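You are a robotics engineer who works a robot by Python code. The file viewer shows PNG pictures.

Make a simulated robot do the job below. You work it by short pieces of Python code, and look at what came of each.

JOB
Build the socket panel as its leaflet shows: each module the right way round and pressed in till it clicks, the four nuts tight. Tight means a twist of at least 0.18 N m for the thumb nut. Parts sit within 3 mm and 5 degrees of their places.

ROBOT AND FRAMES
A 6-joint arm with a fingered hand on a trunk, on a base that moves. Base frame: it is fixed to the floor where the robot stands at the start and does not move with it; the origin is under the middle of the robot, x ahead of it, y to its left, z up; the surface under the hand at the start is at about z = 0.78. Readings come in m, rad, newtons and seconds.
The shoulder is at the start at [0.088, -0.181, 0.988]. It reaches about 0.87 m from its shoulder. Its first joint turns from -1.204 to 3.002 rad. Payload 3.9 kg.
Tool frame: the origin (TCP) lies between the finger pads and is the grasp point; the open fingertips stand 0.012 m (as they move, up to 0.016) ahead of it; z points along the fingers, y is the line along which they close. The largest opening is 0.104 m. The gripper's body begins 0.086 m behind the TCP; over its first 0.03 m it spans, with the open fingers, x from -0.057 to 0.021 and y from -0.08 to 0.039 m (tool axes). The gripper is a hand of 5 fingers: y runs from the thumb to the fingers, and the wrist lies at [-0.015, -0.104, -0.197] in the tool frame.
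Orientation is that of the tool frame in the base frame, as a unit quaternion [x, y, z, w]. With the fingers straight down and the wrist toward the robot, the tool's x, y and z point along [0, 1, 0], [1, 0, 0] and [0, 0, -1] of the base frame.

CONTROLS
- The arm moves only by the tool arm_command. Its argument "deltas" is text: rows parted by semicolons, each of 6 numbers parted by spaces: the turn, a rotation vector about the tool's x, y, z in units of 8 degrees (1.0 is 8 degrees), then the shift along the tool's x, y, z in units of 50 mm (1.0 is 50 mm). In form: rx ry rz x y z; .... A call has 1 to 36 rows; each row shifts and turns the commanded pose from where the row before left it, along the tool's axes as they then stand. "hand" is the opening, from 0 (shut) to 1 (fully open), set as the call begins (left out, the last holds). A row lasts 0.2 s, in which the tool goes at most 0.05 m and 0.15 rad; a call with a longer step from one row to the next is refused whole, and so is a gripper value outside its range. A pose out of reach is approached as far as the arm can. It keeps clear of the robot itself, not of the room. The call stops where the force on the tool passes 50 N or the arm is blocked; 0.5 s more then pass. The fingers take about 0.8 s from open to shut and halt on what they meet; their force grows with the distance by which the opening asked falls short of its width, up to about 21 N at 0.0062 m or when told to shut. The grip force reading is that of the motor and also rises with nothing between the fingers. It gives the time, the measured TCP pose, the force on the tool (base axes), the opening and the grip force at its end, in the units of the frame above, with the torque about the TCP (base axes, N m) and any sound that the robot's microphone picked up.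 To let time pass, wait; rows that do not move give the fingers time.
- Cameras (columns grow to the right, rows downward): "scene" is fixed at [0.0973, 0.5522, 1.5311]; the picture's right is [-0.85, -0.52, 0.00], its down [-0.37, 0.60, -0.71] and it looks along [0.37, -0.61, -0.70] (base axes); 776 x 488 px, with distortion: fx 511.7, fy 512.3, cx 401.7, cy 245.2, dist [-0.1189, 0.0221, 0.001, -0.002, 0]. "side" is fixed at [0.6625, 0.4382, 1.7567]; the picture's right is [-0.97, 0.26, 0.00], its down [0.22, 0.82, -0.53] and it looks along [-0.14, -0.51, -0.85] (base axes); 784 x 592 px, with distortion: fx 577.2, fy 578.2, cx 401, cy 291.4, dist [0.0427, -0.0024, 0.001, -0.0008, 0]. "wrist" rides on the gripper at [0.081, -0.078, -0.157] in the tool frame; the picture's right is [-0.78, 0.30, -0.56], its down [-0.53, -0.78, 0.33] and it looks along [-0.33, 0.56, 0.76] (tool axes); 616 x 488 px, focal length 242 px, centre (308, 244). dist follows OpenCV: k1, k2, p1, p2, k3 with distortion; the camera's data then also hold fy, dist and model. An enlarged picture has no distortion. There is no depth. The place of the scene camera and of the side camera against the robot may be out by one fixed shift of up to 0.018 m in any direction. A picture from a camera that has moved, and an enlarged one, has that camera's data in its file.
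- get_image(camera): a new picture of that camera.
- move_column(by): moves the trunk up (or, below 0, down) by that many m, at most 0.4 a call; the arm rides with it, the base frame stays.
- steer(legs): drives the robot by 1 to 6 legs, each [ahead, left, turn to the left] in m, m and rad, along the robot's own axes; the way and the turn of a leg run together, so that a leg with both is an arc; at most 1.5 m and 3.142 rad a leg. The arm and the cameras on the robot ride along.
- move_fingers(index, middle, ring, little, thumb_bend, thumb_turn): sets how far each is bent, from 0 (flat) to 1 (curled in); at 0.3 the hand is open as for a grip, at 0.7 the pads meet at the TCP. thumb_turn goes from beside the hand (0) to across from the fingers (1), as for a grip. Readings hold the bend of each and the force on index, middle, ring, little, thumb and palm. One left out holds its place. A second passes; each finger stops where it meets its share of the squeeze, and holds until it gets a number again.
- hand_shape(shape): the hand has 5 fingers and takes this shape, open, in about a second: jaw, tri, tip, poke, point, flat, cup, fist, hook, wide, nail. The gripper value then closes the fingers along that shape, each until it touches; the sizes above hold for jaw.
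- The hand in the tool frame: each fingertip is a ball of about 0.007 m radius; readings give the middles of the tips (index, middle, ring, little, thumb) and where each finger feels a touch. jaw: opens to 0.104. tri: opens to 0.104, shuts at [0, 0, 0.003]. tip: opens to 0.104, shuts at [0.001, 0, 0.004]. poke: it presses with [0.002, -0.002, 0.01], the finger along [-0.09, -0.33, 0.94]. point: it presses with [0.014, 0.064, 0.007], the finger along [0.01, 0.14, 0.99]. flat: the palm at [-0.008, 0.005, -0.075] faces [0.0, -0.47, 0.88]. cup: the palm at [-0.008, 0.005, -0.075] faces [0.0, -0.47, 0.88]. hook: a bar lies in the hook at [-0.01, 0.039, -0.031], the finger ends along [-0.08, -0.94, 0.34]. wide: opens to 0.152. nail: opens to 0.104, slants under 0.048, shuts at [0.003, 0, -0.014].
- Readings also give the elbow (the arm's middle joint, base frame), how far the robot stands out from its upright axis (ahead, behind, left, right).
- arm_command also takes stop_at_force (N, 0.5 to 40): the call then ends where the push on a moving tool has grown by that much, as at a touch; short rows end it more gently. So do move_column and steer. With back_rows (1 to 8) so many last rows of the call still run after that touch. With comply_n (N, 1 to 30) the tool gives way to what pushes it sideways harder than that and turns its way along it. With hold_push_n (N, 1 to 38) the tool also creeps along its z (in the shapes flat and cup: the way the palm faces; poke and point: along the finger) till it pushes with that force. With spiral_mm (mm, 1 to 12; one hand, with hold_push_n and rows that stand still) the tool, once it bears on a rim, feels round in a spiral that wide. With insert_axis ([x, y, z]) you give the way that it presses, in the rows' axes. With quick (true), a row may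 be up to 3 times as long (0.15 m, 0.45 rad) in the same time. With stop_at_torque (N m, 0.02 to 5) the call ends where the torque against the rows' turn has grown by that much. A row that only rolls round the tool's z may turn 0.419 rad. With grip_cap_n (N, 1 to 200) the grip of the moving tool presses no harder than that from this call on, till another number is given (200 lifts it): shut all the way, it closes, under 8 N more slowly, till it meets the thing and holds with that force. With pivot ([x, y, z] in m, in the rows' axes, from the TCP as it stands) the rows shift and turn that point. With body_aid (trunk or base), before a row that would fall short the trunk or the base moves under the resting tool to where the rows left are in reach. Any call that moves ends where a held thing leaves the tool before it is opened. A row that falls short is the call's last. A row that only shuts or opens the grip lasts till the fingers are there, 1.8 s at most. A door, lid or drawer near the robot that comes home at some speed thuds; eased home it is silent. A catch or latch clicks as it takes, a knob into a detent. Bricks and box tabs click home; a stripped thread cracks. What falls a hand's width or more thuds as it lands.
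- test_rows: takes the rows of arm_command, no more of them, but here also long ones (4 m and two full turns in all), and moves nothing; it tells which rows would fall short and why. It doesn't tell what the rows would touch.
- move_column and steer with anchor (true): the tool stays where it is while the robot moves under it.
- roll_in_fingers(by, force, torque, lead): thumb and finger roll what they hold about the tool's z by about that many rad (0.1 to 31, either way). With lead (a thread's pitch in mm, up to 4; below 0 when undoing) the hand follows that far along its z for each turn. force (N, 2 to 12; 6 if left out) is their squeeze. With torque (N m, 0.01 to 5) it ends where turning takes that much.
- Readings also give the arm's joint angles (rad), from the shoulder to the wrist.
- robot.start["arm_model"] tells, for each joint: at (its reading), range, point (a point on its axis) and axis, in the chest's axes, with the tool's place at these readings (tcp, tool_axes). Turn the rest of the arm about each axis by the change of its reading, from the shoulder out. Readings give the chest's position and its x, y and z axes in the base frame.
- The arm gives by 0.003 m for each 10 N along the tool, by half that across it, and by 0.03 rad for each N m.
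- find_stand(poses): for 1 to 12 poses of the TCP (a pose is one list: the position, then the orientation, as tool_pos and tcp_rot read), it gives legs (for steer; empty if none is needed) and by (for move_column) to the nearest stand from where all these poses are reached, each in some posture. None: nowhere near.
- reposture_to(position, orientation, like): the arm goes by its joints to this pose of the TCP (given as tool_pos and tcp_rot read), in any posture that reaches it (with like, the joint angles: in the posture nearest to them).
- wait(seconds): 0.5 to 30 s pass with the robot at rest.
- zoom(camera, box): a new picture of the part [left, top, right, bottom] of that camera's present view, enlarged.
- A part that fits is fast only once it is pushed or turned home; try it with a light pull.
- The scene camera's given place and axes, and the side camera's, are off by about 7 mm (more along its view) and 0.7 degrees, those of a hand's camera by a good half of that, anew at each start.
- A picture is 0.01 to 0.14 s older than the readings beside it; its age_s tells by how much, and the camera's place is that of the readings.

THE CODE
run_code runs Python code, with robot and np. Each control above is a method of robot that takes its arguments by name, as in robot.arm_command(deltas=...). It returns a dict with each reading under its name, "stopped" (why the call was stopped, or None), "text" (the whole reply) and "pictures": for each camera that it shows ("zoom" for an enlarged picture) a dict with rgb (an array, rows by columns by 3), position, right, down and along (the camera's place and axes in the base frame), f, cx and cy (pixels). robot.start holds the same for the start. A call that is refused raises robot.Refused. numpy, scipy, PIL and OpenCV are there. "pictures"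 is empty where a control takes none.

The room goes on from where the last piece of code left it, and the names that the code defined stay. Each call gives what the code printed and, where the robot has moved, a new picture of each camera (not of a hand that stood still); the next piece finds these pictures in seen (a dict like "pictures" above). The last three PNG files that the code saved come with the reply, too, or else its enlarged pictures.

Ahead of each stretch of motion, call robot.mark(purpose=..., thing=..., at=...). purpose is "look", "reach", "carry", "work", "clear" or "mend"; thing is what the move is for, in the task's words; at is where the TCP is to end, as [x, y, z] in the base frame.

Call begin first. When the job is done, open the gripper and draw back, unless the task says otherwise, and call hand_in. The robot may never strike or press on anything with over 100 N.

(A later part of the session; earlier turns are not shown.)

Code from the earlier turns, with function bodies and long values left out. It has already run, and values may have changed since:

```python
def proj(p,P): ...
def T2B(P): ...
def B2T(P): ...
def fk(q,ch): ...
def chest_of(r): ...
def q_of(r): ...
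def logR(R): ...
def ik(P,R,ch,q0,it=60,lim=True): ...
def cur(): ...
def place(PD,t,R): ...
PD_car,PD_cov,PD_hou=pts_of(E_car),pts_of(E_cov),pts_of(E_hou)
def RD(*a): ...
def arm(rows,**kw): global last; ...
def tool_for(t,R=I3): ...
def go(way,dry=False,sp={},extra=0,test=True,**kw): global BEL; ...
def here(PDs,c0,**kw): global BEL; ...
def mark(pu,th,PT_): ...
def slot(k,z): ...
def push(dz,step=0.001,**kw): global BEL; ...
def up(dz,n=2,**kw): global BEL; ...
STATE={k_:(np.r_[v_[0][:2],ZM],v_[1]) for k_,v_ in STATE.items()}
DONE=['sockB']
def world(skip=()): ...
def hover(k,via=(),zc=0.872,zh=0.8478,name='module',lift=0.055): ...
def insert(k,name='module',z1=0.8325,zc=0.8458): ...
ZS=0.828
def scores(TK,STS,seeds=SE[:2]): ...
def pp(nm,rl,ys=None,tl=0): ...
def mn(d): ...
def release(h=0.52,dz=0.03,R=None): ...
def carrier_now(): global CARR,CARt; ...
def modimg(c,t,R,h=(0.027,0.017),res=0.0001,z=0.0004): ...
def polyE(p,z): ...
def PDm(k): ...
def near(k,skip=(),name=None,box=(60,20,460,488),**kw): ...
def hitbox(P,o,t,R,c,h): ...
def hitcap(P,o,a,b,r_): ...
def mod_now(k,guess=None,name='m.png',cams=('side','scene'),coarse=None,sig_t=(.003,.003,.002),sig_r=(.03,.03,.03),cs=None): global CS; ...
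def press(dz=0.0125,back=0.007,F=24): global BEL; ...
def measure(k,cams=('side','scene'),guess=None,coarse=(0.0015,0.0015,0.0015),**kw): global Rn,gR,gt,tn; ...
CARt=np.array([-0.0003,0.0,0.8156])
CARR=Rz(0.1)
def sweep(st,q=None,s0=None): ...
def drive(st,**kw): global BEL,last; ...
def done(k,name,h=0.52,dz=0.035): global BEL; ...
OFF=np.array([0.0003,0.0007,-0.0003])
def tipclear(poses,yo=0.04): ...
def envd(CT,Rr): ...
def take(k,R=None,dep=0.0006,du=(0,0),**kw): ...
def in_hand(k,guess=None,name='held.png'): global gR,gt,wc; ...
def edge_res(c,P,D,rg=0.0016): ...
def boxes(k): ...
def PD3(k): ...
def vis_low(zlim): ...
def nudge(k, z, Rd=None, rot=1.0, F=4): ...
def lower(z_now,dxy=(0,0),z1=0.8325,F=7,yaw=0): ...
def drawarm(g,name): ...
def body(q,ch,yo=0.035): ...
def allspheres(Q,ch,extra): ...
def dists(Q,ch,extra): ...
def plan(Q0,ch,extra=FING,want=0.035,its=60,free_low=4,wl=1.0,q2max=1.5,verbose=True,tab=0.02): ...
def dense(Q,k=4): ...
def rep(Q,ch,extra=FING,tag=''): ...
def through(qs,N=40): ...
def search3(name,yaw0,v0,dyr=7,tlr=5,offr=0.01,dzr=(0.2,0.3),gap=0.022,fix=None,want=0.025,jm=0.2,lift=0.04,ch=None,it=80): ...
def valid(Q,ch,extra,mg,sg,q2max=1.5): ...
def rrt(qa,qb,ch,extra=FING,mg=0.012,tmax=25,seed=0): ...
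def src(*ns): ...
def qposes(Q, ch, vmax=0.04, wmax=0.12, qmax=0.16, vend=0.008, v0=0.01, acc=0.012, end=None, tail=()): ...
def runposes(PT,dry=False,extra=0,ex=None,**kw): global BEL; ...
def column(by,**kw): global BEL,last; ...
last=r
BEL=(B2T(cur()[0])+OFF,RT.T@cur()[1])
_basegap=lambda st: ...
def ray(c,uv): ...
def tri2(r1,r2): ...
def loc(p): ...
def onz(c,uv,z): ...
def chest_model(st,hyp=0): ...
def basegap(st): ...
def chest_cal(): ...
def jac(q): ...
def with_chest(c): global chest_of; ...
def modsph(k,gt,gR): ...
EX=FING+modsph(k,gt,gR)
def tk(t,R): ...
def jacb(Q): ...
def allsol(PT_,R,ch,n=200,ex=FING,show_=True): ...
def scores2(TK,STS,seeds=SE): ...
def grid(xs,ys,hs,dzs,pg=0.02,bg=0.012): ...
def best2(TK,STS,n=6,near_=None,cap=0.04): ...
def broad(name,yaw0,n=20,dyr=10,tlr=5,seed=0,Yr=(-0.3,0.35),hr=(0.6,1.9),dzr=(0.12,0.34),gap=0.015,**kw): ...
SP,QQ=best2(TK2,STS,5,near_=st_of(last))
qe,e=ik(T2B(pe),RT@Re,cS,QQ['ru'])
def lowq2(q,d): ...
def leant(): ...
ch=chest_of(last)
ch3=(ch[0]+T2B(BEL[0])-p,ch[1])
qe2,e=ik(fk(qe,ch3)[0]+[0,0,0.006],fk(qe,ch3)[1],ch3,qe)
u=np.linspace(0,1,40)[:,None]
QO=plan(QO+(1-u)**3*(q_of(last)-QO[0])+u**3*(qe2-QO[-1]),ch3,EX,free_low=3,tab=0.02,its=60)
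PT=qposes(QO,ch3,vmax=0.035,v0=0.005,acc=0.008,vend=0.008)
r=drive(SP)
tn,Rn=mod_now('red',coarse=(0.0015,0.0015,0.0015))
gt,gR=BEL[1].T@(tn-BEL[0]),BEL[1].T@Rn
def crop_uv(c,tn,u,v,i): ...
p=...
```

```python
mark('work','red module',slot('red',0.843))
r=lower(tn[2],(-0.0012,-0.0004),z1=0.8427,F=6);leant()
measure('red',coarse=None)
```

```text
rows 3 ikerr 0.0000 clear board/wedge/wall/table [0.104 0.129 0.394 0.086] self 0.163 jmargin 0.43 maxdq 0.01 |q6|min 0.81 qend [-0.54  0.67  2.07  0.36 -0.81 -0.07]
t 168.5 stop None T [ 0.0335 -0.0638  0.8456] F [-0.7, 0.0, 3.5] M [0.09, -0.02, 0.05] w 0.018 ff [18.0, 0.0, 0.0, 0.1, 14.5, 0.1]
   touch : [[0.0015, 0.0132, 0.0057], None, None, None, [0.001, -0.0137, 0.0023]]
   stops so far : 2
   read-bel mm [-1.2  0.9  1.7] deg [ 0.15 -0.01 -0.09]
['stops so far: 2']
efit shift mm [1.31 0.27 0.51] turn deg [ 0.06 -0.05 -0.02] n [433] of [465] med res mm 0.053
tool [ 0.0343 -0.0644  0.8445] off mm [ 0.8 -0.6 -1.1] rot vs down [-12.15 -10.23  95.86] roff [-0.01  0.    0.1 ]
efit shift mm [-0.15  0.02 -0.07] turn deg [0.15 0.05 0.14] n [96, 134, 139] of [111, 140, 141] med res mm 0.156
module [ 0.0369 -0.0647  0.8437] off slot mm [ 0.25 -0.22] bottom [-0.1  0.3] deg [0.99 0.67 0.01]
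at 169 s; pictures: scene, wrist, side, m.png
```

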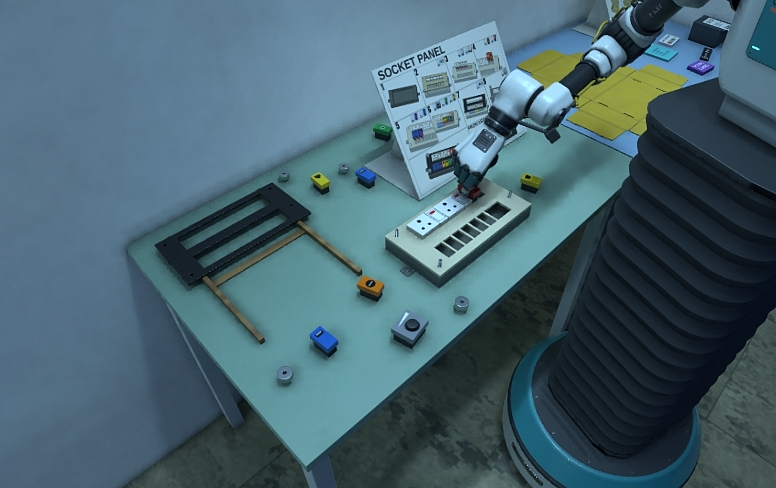

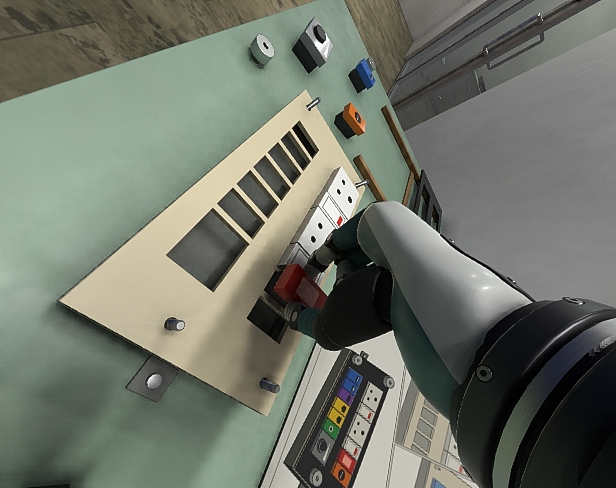

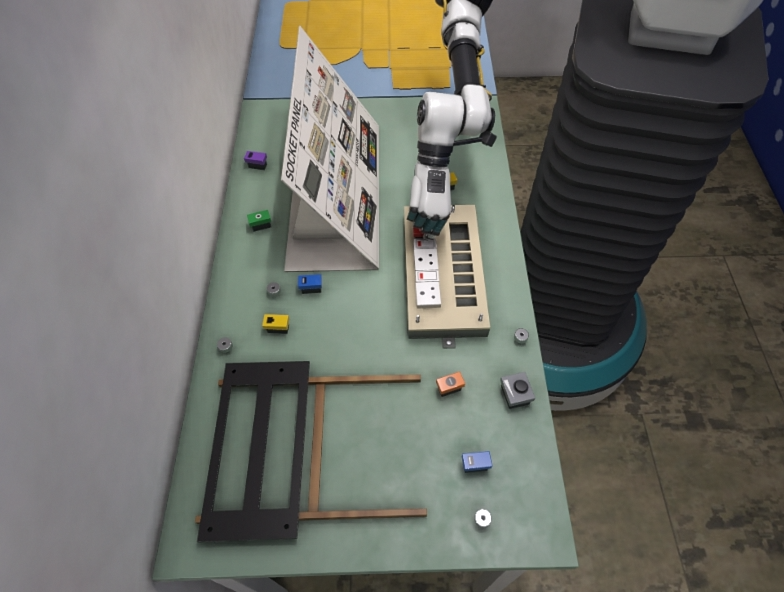

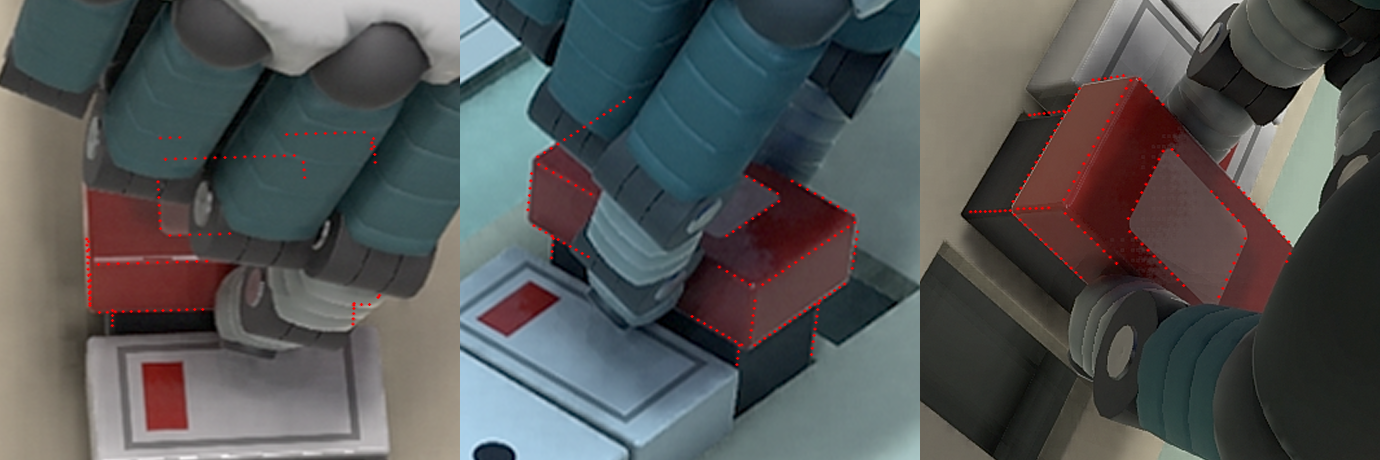

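```python
d=BEL[1].T@np.array([0,0,1.])/0.05
r=arm([np.r_[0,0,0,d*0.0012],np.zeros(6),np.zeros(6),np.r_[0,0,0,d*0.005],np.r_[0,0,0,d*0.006]],hand=0.33);BEL=(BEL[0]+[0,0,0.0112],BEL[1]);leant()
here([place(PD_car,CARt,CARR)],CARt,box=(20,130,460,488),sig_r=(.003,)*3,coarse=(0.003,0.003,0.003),cstep=0.0005)
tn,Rn=mod_now('red',guess=(slot('red',0.835),CARR),coarse=(0.001,0.001,0.008))
```

```text
t 170.0 stop None T [ 0.0335 -0.0621  0.8552] F [0.1, -0.1, 0.4] M [-0.03, -0.01, 0.02] w 0.0344 ff [0.0, 0.0, 0.1, 0.0, 0.1, 0.1]
   stops so far : 2
['stops so far: 2']
efit shift mm [-0.91  0.39  0.71] turn deg [ 0.07  0.05 -0.06] n [462] of [496] med res mm 0.056
tool [ 0.0335 -0.0642  0.8559] off mm [-0.1 -2.1  0.7] rot vs down [-12.24 -10.12  95.88] roff [0.11 0.05 0.03]
efit shift mm [-0.09  0.02 -0.09] turn deg [0.16 0.21 0.28] n [113, 139, 180] of [128, 141, 183] med res mm 0.143
module [ 0.0379 -0.0657  0.8429] off slot mm [ 1.25 -1.21] bottom [0.11 0.07] deg [2.46 2.16 0.51]
at 170 s; pictures: scene, wrist, side, m.png
```

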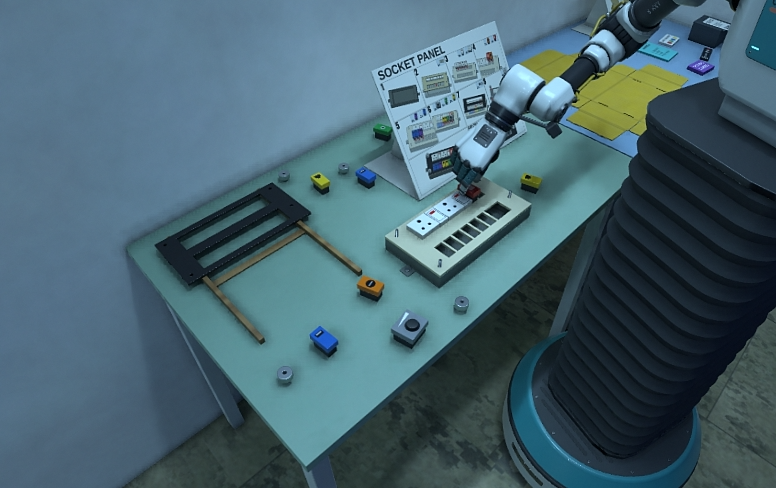

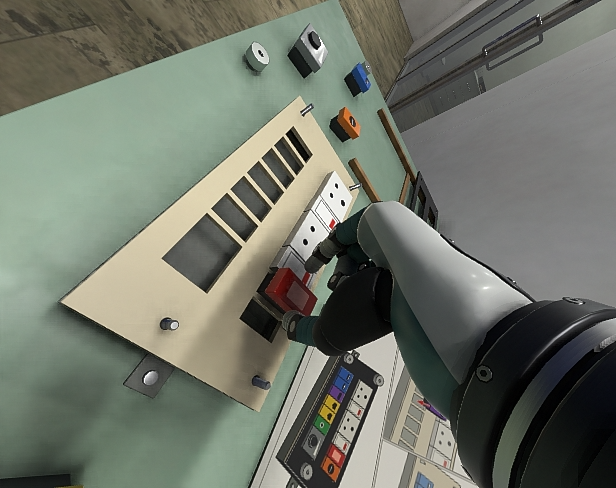

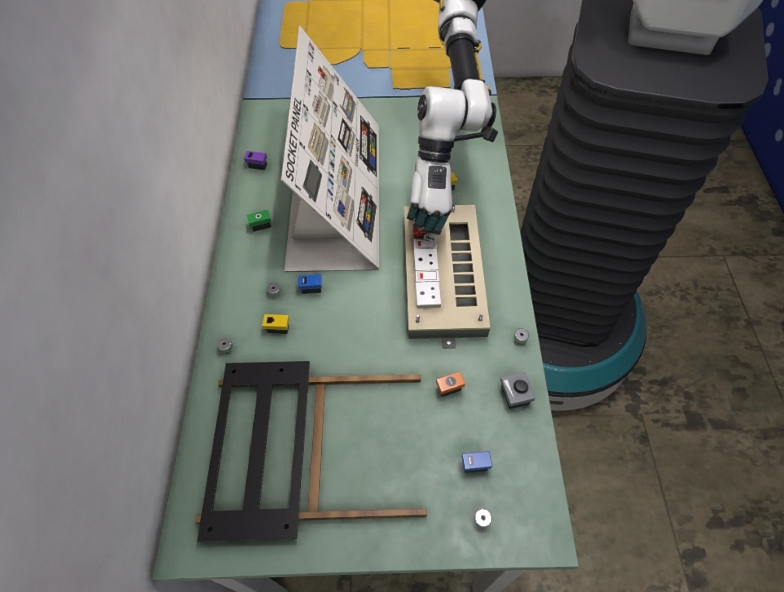

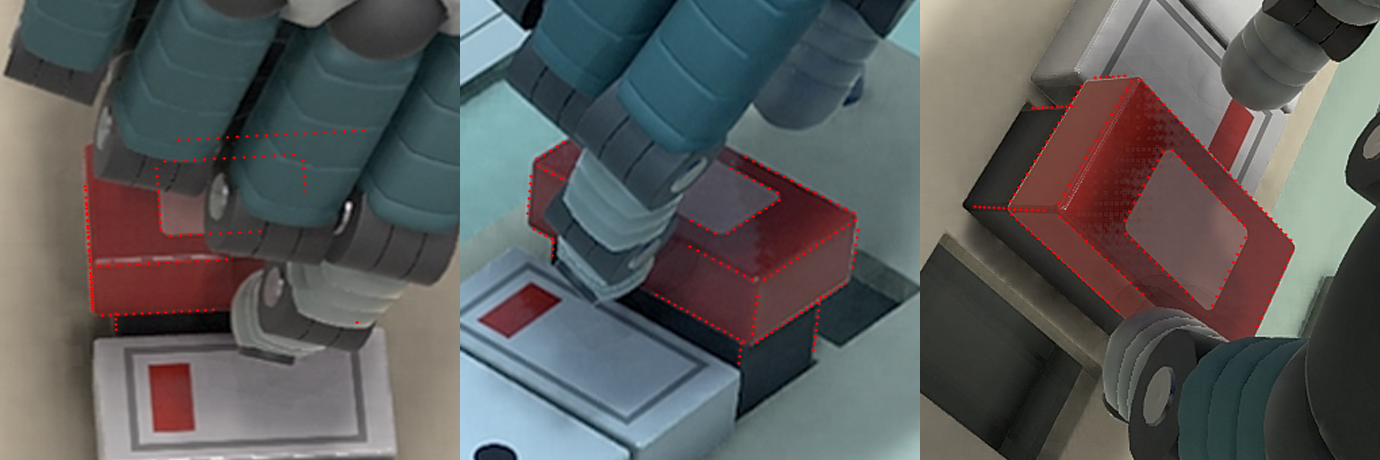

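```python
pc=slot('red',0)+[0.0006,-0.0006,0]
go([(BEL[0]+[0,0,0.009],BEL[1]),(pc+[0,0,0.867],RD(3))],sp=dict(vmax=0.03,wmax=0.14,vend=0.008,blend=0.008))
here([place(PD_car,CARt,CARR)],CARt,box=(20,130,460,488),sig_r=(.003,)*3,coarse=(0.004,0.004,0.004),cstep=0.0005)
print('off press point mm',((BEL[0]-pc)[:2]*1000).round(1))
```

```text
rows 14 ikerr 0.0000 clear board/wedge/wall/table [0.092 0.102 0.369 0.107] self 0.039 jmargin 0.38 maxdq 0.11 |q6|min 0.84 qend [-0.24  0.18  1.97 -0.45 -1.55  1.27]
t 173.2 stop None T [ 0.0361 -0.0637  0.8672] F [-0.4, -0.3, -0.1] M [0.0, 0.02, 0.0] w 0.0334 ff [0.0, 0.0, 0.1, 0.0, 0.0, 0.0]
   stops so far : 2
   read-bel mm [-1.2 -0.6  0.9] deg [ 0.18 -0.14 -0.19]
efit shift mm [ 0.23 -0.6  -0.71] turn deg [-0.05 -0.12 -0.1 ] n [415] of [501] med res mm 0.060
tool [ 0.0367 -0.0634  0.867 ] off mm [ 0.6  0.3 -0.2] rot vs down [ 0.21 -0.    2.9 ] roff [0.03 0.14 0.08]
off press point mm [-0.5  1.7]
at 173 s; pictures: scene, wrist, side, 837_zoom.png, 838_zoom.png, 839_zoom.png
```

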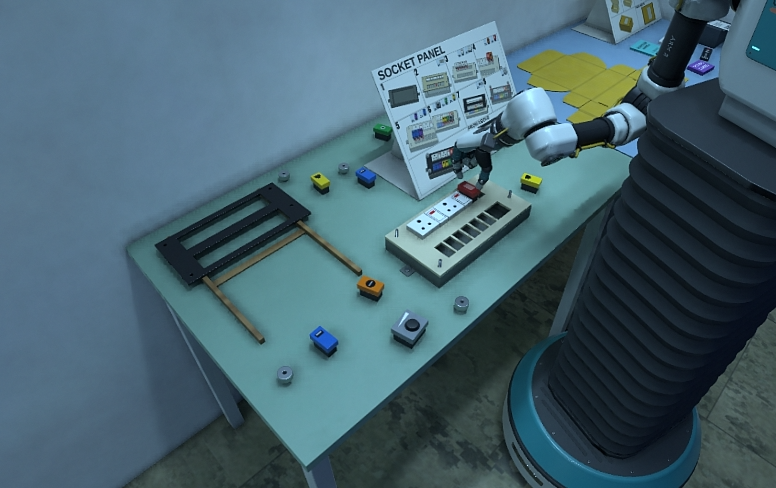

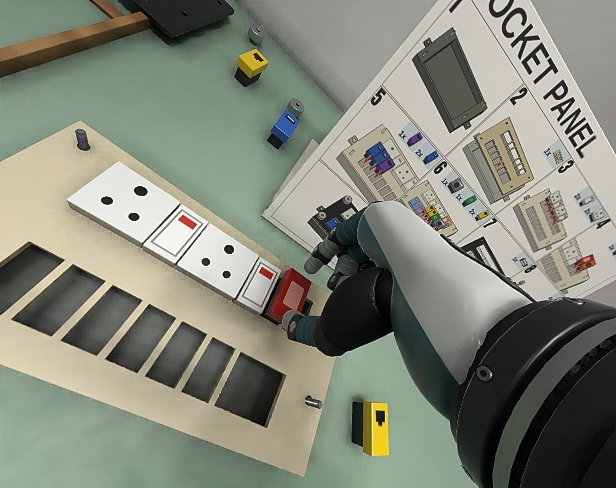

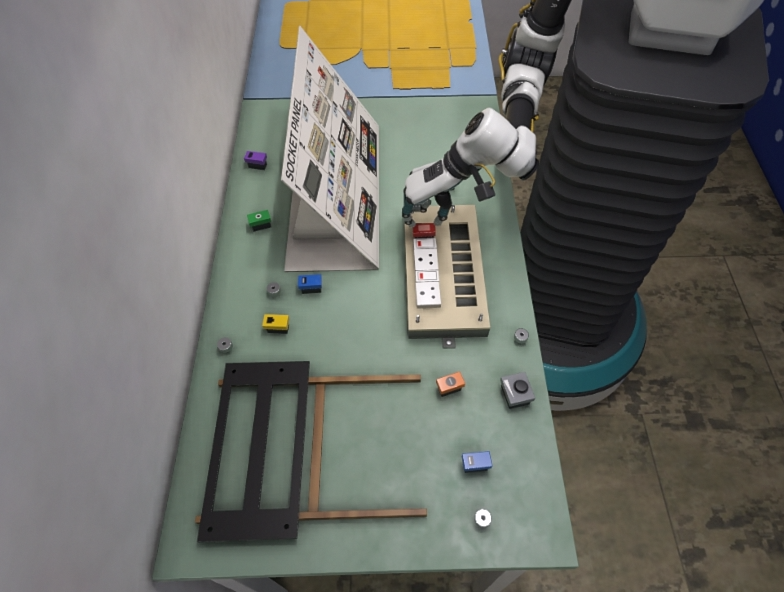

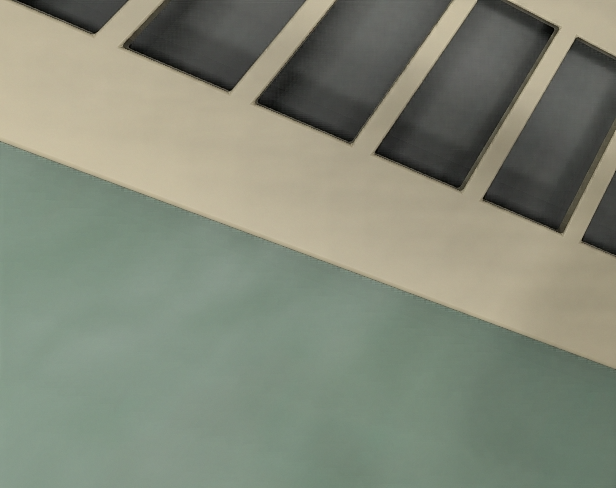

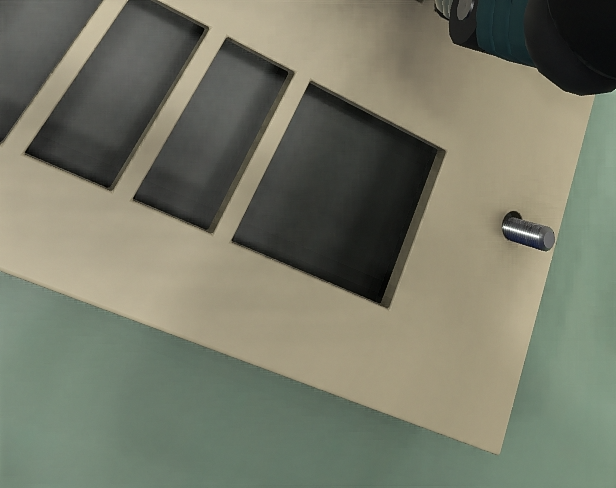

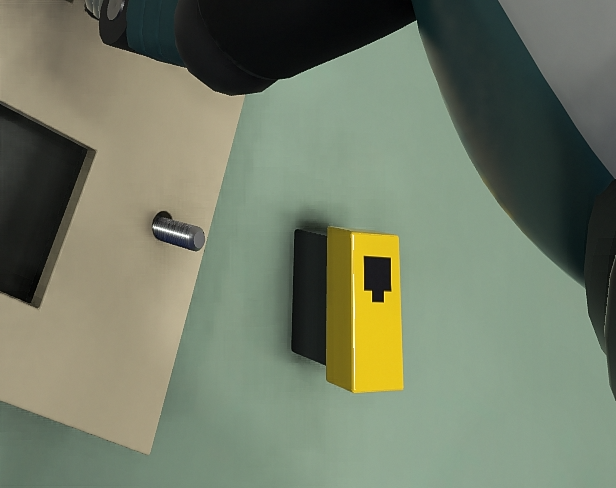

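```python
def toppress(k,z0,dxy=(0,0),zend=0.8365,F=22,step=0.0022,hand=0.08):
    global BEL
    Rt=BEL[1].T;zs=z0+0.018;rows=[np.r_[0,0,0,Rt@np.array([dxy[0],dxy[1],zs-BEL[0][2]])/0.05/2]]*2
    n=int(round((zs-zend)/step));rows+=[np.r_[0,0,0,Rt@np.array([0,0,(zend-zs)/n])/0.05]]*n+[np.zeros(6)]+[np.r_[0,0,0,Rt@np.array([0,0,0.006])/0.05]]*2
    r=arm(rows,hand=hand,stop_at_force=F,back_rows=2,grip_cap_n=200);BEL=(B2T(cur()[0])+OFF,BEL[1]);return r
mark('work','red module',slot('red',0.843))
r=toppress('red',0.843,(0.0002,-0.0013));leant()
here([place(PD_car,CARt,CARR)],CARt,box=(20,130,460,488),sig_r=(.003,)*3,coarse=(0.004,0.004,0.004),cstep=0.0005)
tn,Rn=mod_now('red',guess=(slot('red',0.829),CARR),coarse=(0.001,0.001,0.004))
```

```text
t 176.3 stop stopped in row 14: the held thing left the tool; the commanded pose is now the measured one T [ 0.0372 -0.0653  0.8441] F [0.0, 0.1, 0.9] M [0.03, -0.02, 0.0] w 0.0074 ff [0.0, 0.1, 0.0, 0.0, 0.1, 0.1]
   stops so far : 2
   stopped in row 14 : the held thing left the tool; the commanded pose is now the measured one
['stops so far: 2', 'stopped in row 14: the held thing left the tool; the commanded pose is now the measured one']
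efit shift mm [ 0.45 -0.53  0.14] turn deg [-0.03 -0.07 -0.07] n [364] of [458] med res mm 0.059
tool [ 0.038  -0.0644  0.8429] off mm [ 0.9  0.9 -1.2] rot vs down [ 0.05 -0.03  2.95] roff [ 0.15 -0.09  0.13]
efit shift mm [ 0.04 -0.09 -0.1 ] turn deg [0.7  0.07 0.44] n [101, 113, 94] of [105, 116, 99] med res mm 0.088
module [ 0.0357 -0.0643  0.8296] off slot mm [-0.96  0.17] bottom [ 0.91 -0.56] deg [-1.41 -3.58  0.02]
at 176 s; pictures: scene, wrist, side, m.png
```

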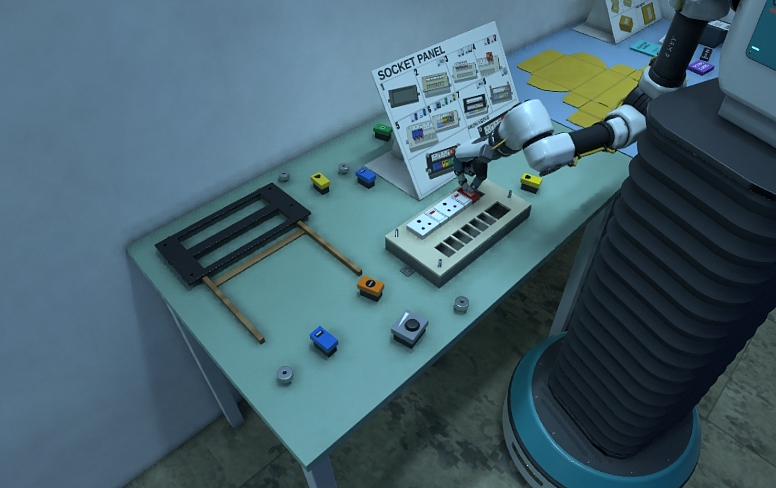

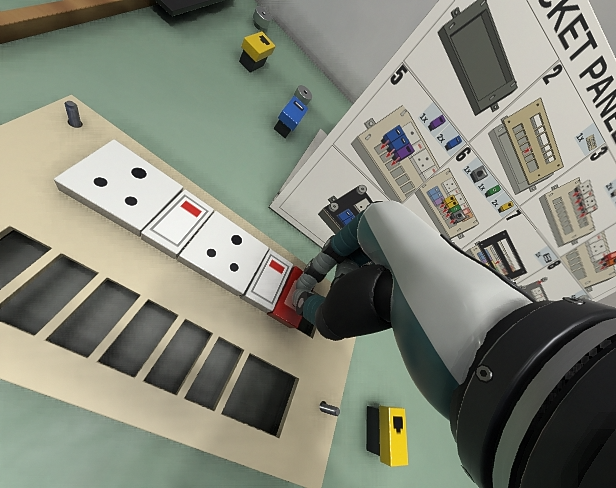

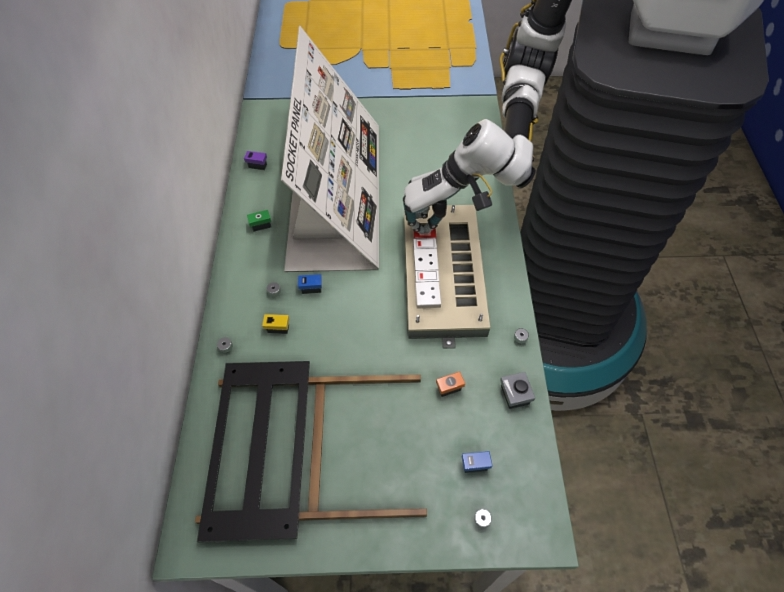

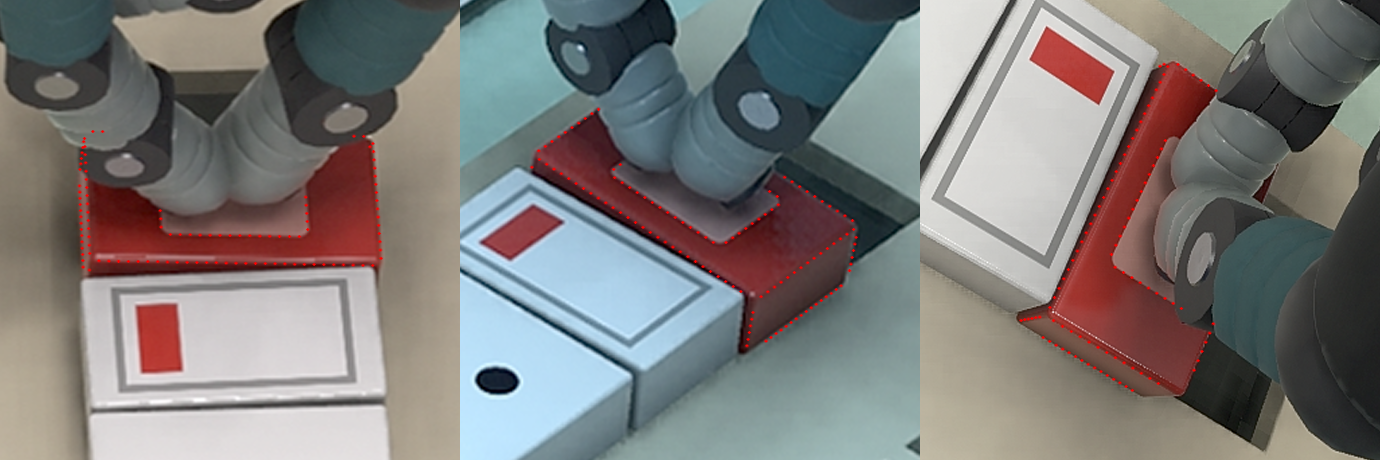

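```python
Rt=BEL[1].T;rows=[np.r_[0,0,0,Rt@np.array([0.003,0,0.0005])/0.05]]+[np.r_[0,0,0,Rt@np.array([0,0,-0.0017])/0.05]]*8+[np.zeros(6)]
r=arm(rows,stop_at_force=22);BEL=(B2T(cur()[0])+OFF,BEL[1]);leant()
here([place(PD_car,CARt,CARR)],CARt,box=(20,130,460,488),sig_r=(.003,)*3,coarse=(0.004,0.004,0.004),cstep=0.0005)
tn,Rn=mod_now('red',guess=(slot('red',0.828),CARR),coarse=(0.001,0.001,0.002))
```

```text
t 178.7 stop stopped in row 9: the force on the tool changed by as much as was asked; the commanded pose now lies on the row's line, as far along as the tool got T [ 0.0396 -0.0627  0.843 ] F [-1.2, 0.8, 3.1] M [0.0, -0.02, 0.02] w 0.0099 ff [3.6, 0.0, 0.1, 0.0, 0.0, 0.1]
   touch : [[0.0025, 0.0173, 0.0128], None, None, None, None]
   heard : snap
   stops so far : 2
   stopped in row 9 : the force on the tool changed by as much as was asked; the commanded pose now lies on the row's line, as far along as the tool got
['heard: snap', 'stops so far: 2', "stopped in row 9: the force on the tool changed by as much as was asked; the commanded pose now lies on the row's line, as far along as the tool got"]
efit shift mm [-0.48 -0.27 -0.03] turn deg [ 0.06 -0.04  0.04] n [360] of [454] med res mm 0.064
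tool [ 0.0401 -0.0629  0.8437] off mm [ 0.4 -0.2  0.7] rot vs down [ 0.47 -0.14  3.13] roff [-0.03 -0.04  0.15]
efit shift mm [ 0.05 -0.74 -0.32] turn deg [ 2.8  -0.29  0.05] n [57, 82, 60] of [57, 82, 60] med res mm 0.076
module [ 0.037  -0.0644  0.8282] off slot mm [0.34 0.05] bottom [0.4  0.04] deg [-0.02 -0.12  0.57]
at 179 s; pictures: scene, wrist, side, m.png
```

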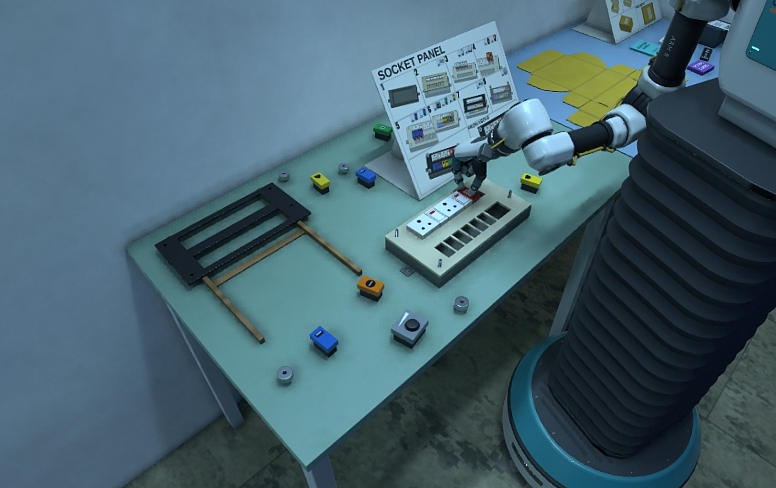

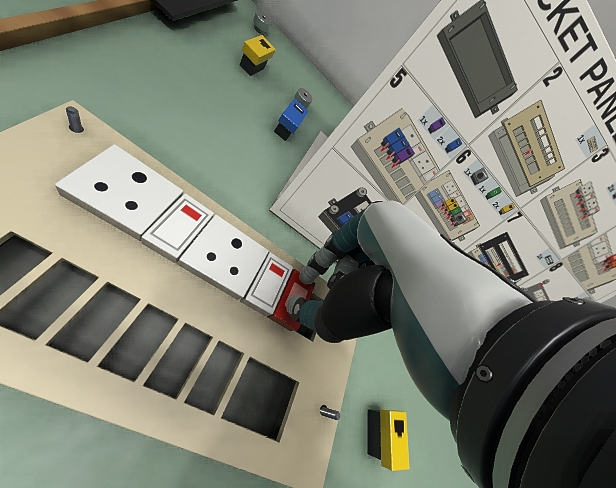

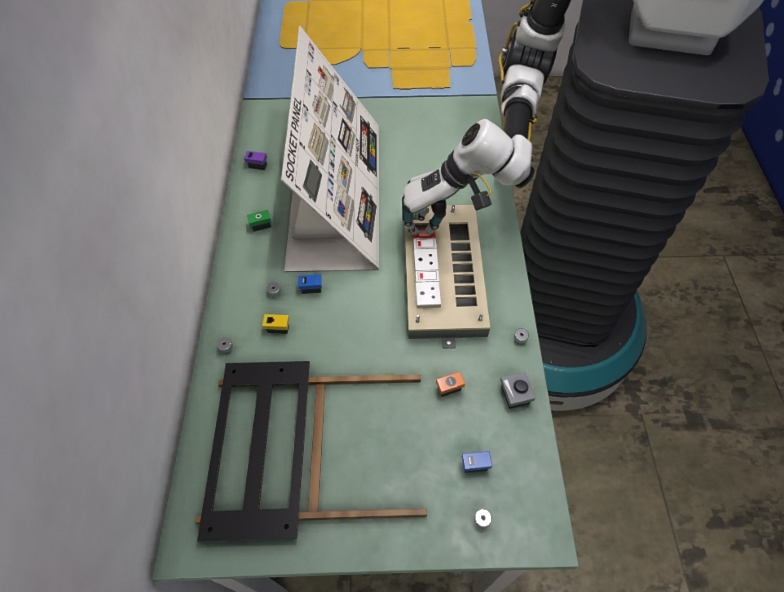

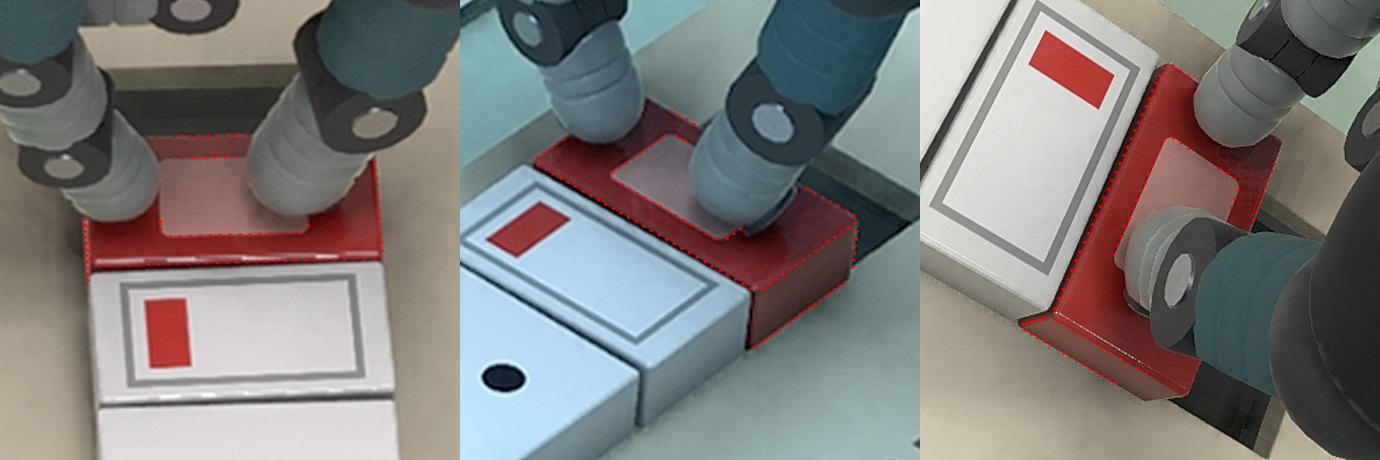

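```python
def seated(k,name,dz=0.016):
    DONE.append(k);STATE[k]=(slot(k,ZS),CARR);mark('clear',name,BEL[0]+[0,0,dz]);up(dz)
def above(k,R=None,dz=0.034): t_,R_=STATE[k];return t_+[0,0,dz],(R_@RD() if R is None else R)
seated('red','red module')
k='orange';mark('reach','orange module',STATE[k][0]+[0,0,0.003])
pa,Ra=above(k)
go([(BEL[0]+[-0.003,0.02,0.016],BEL[1]),(pa+[0.003,-0.05,0.028],Ra),(pa,Ra)],hand=0.6,sp=dict(vend=0.006));leant()
near(k,name='w.png',box=(60,70,460,488))
```

```text
t 179.7 stop None T [ 0.0395 -0.066   0.8591] F [0.7, 0.0, 0.2] M [-0.02, 0.0, 0.03] w 0.0085 ff [0.1, 0.0, 0.1, 0.0, 0.0, 0.0]
   stops so far : 2
rows 12 ikerr 0.0000 clear board/wedge/wall/table [0.096 0.109 0.38  0.088] self -0.025 jmargin 0.30 maxdq 0.15 |q6|min 1.12 qend [ 0.65 -0.1   0.75 -0.7  -1.12  1.24]
t 183.1 stop None T [0.0053 0.2505 0.8412] F [-0.1, -0.3, -0.4] M [0.0, -0.03, 0.0] w 0.0634 ff [0.0, 0.1, 0.1, 0.1, 0.0, 0.1]
   stops so far : 2
   read-bel mm [ 0.9 -0.6 -2.6] deg [-0.3   0.17 -0.19]
['stops so far: 2']
efit shift mm [-0.44 -0.51 -0.22] turn deg [-0.1  -0.02 -0.03] n [1525] of [1592] med res mm 0.140
tool [0.0069 0.2503 0.8419] off mm [ 1.5 -0.2  0.7] rot vs down [-0.17  0.16 18.25] roff [ 0.11 -0.03  0.11]
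at 183 s; pictures: scene, wrist, side, w.png
```

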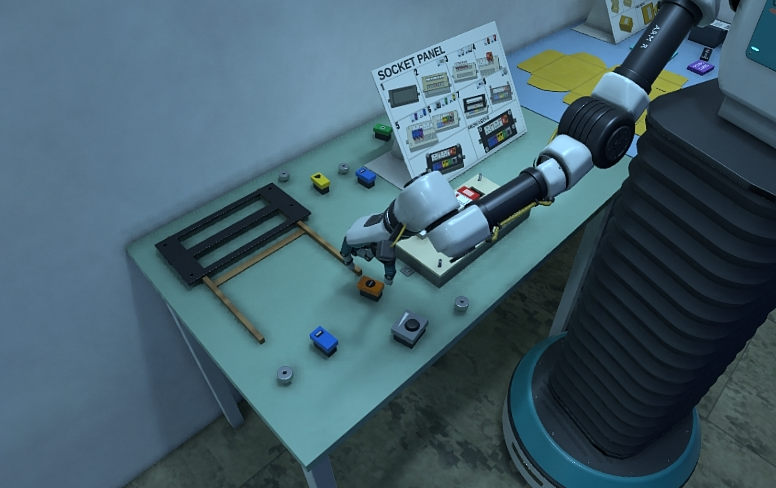

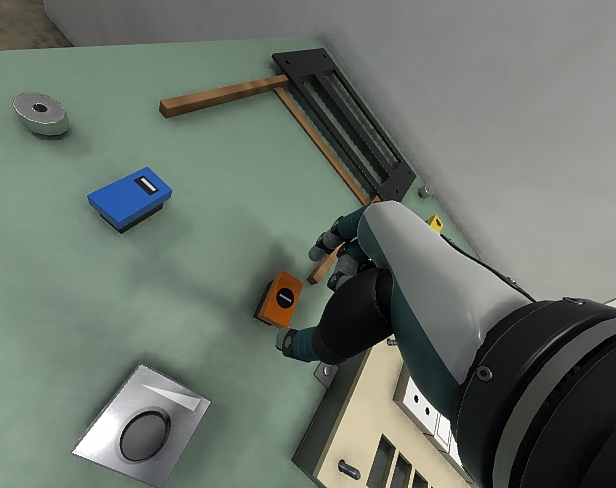

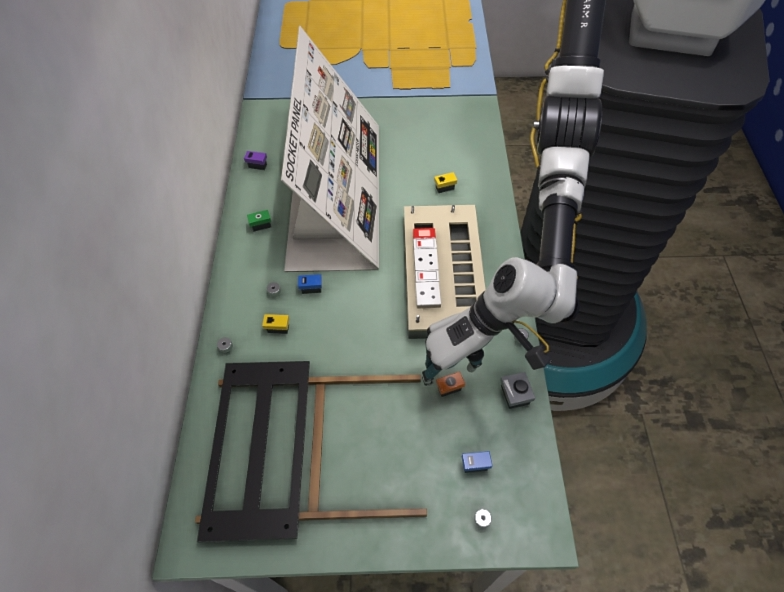

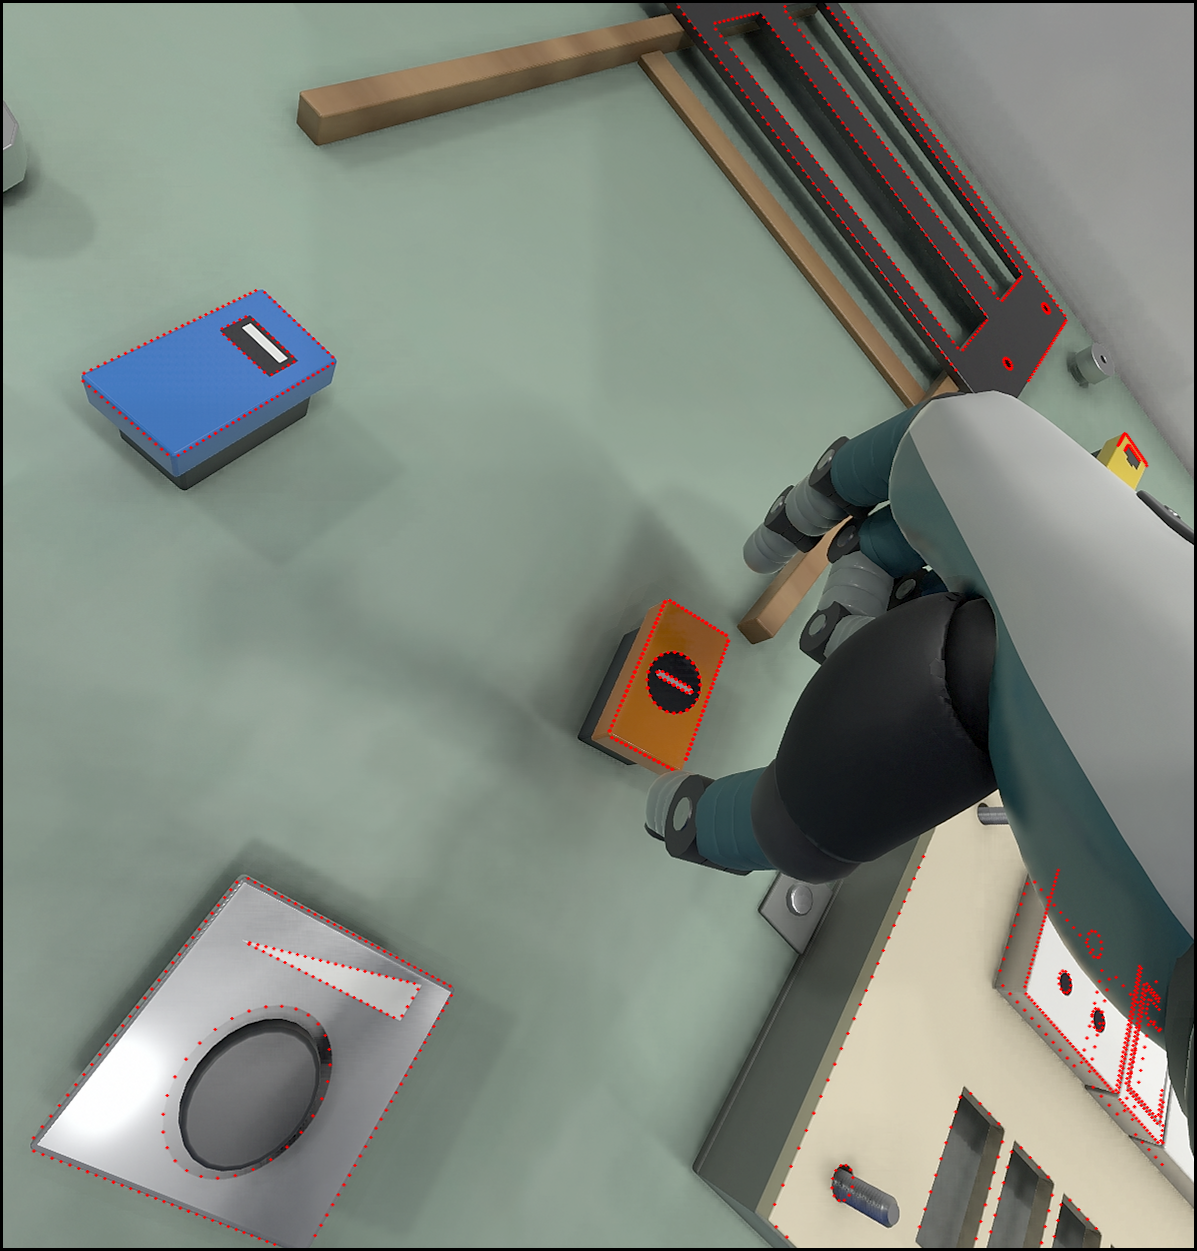

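```python
take(k,dep=0.0008);leant()
gt,gR=BEL[1].T@(STATE[k][0]-BEL[0]),BEL[1].T@STATE[k][1];print(gt)
for via in((0.03,0.1,10),(0.06,0.09,10),(0.06,0.09,25),(0.08,0.08,25)):
    print(via);go([(BEL[0]+[0,0,0.062],BEL[1]),(np.array([via[0],via[1],0.885]),RD(via[2])),tool_for(slot(k,0.875),CARR),tool_for(slot(k,0.8505),CARR)],dry=True)
```

```text
rows 4 ikerr 0.0000 clear board/wedge/wall/table [0.237 0.317 0.403 0.056] self 0.051 jmargin 0.30 maxdq 0.05 |q6|min 1.03 qend [ 0.67 -0.09  0.61 -0.73 -1.03  1.33]
t 184.3 stop None T [0.0041 0.2491 0.8126] F [0.0, -0.2, -0.6] M [0.01, 0.02, 0.03] w 0.0634 ff [0.1, 0.0, 0.1, 0.0, 0.0, 0.0]
   stops so far : 2
   read-bel mm [ 0.8 -2.   0. ] deg [-0.4   0.22 -0.19]
t 186.0 stop None T [0.0041 0.249  0.8127] F [-0.3, 0.4, 0.1] M [0.02, 0.03, 0.02] w 0.036 ff [20.7, 0.0, 0.0, 0.0, 20.7, 0.0]
   mean force : [-0.06, -0.02, 0.16]
   touch : [[-0.0003, 0.0204, 0.0042], None, None, None, [-0.0003, -0.0233, 0.0027]]
   stops so far : 2
   tips [[-0.0011, 0.0246, 0.0042], [-0.0075, -0.0042, -0.0533], [0.0004, -0.0285, 0.0034]] gripF 20.5
['stops so far: 2']
[0.     0.     0.0028]
(0.03, 0.1, 10)
rows 14 ikerr 0.0000 clear board/wedge/wall/table [0.089 0.098 0.381 0.071] self -0.018 jmargin 0.30 maxdq 0.19 |q6|min 1.08 qend [-0.32  0.2   1.99 -0.44 -1.53  1.36]
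14 every row is in reach
(0.06, 0.09, 10)
rows 14 ikerr 0.0000 clear board/wedge/wall/table [0.089 0.098 0.355 0.071] self 0.004 jmargin 0.30 maxdq 0.19 |q6|min 1.08 qend [-0.32  0.2   1.99 -0.44 -1.53  1.36]
14 every row is in reach
(0.06, 0.09, 25)
rows 14 ikerr 0.0000 clear board/wedge/wall/table [0.087 0.098 0.347 0.071] self 0.006 jmargin 0.30 maxdq 0.21 |q6|min 1.08 qend [-0.32  0.2   1.99 -0.44 -1.53  1.36]
14 every row is in reach
(0.08, 0.08, 25)
rows 14 ikerr 0.0000 clear board/wedge/wall/table [0.073 0.098 0.329 0.072] self 0.014 jmargin 0.30 maxdq 0.21 |q6|min 1.08 qend [-0.32  0.2   1.99 -0.44 -1.53  1.36]
14 every row is in reach
at 186 s; pictures: scene, wrist, side
```

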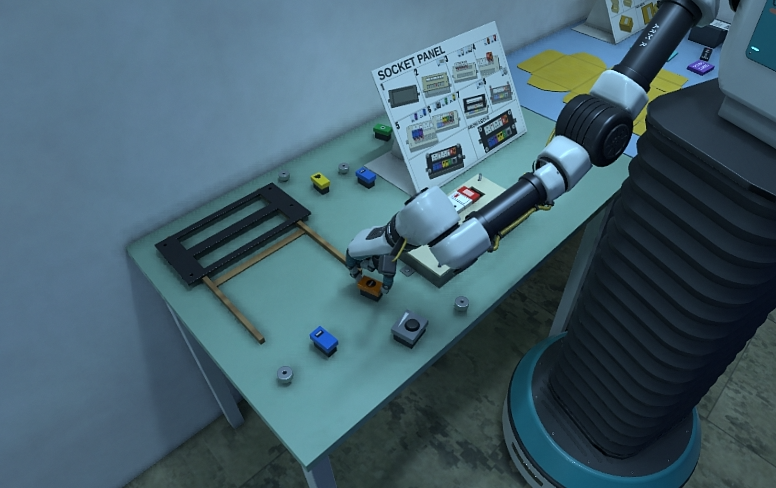

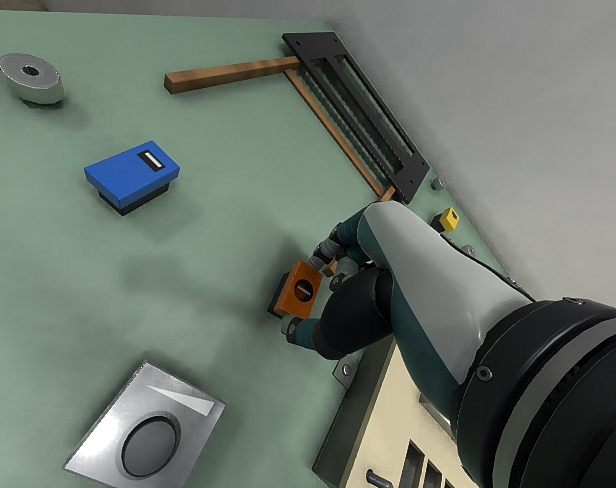

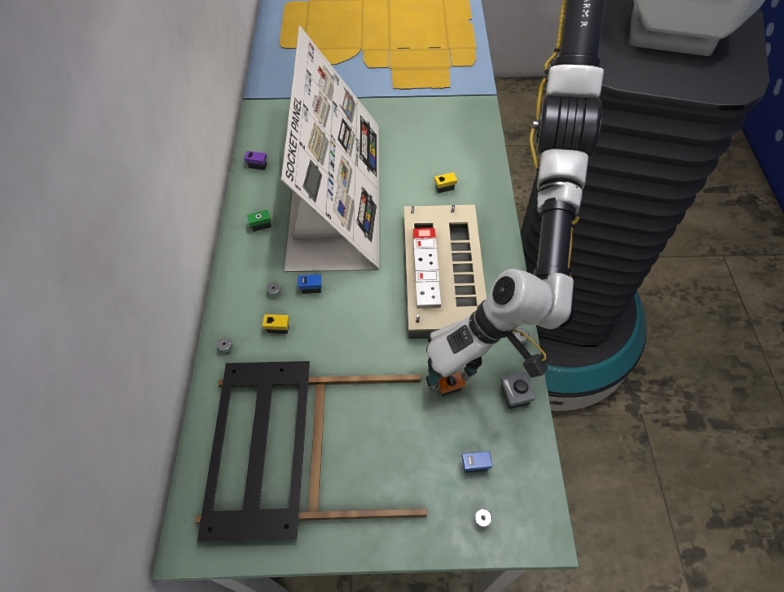

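```python
mark('carry','orange module',slot(k,ZS+0.003))
b_=np.array([0,-0.0012,0])
go([(BEL[0]+[0,0,0.062],BEL[1]),(np.array([0.075,0.08,0.887]),RD(22)),tool_for(slot(k,0.877)+b_,CARR),tool_for(slot(k,0.8515)+b_,CARR)],sp=dict(vmax=0.035,vend=0.004,acc=0.008,blend=0.025),extra=1);leant()
carrier_now();measure(k,coarse=(0.0025,0.0025,0.0015))
```

```text
rows 17 ikerr 0.0000 clear board/wedge/wall/table [0.078 0.099 0.336 0.07 ] self 0.011 jmargin 0.30 maxdq 0.19 |q6|min 1.07 qend [-0.32  0.21  2.   -0.43 -1.53  1.36]
t 190.6 stop None T [ 0.0355 -0.0938  0.8552] F [1.4, -0.1, -0.2] M [-0.01, -0.04, -0.01] w 0.0358 ff [20.9, 0.0, 0.0, 0.0, 20.9, 0.1]
   touch : [[-0.0012, 0.0217, 0.0042], None, None, None, [-0.0012, -0.024, 0.0032]]
   stops so far : 2
   read-bel mm [ 0.3 -2.2  1.6] deg [0.   0.   0.14]
['stops so far: 2']
efit shift mm [ 0.01 -0.   -0.13] turn deg [-0.01 -0.07 -0.  ] n [426, 430] of [440, 440] med res mm 0.093
carrier [0.0006 0.0005 0.8156] 0.05486696672800591
efit shift mm [ 0.73  0.09 -0.6 ] turn deg [ 0.01  0.01 -0.09] n [343] of [452] med res mm 0.058
tool [ 0.035  -0.0925  0.8548] off mm [-0.4  1.3 -0.4] rot vs down [ 0.   -0.04  0.26] roff [ 0.   -0.04  0.06]
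efit shift mm [-0.03 -0.02 -0.1 ] turn deg [-0.18  0.16 -0.06] n [200, 200, 213] of [200, 201, 218] med res mm 0.106
module [ 0.0348 -0.0923  0.852 ] off slot mm [-1.84 -1.77] bottom [-1.62 -2.29] deg [-1.   -0.42  0.5 ]
at 191 s; pictures: scene, wrist, side, m.png
```

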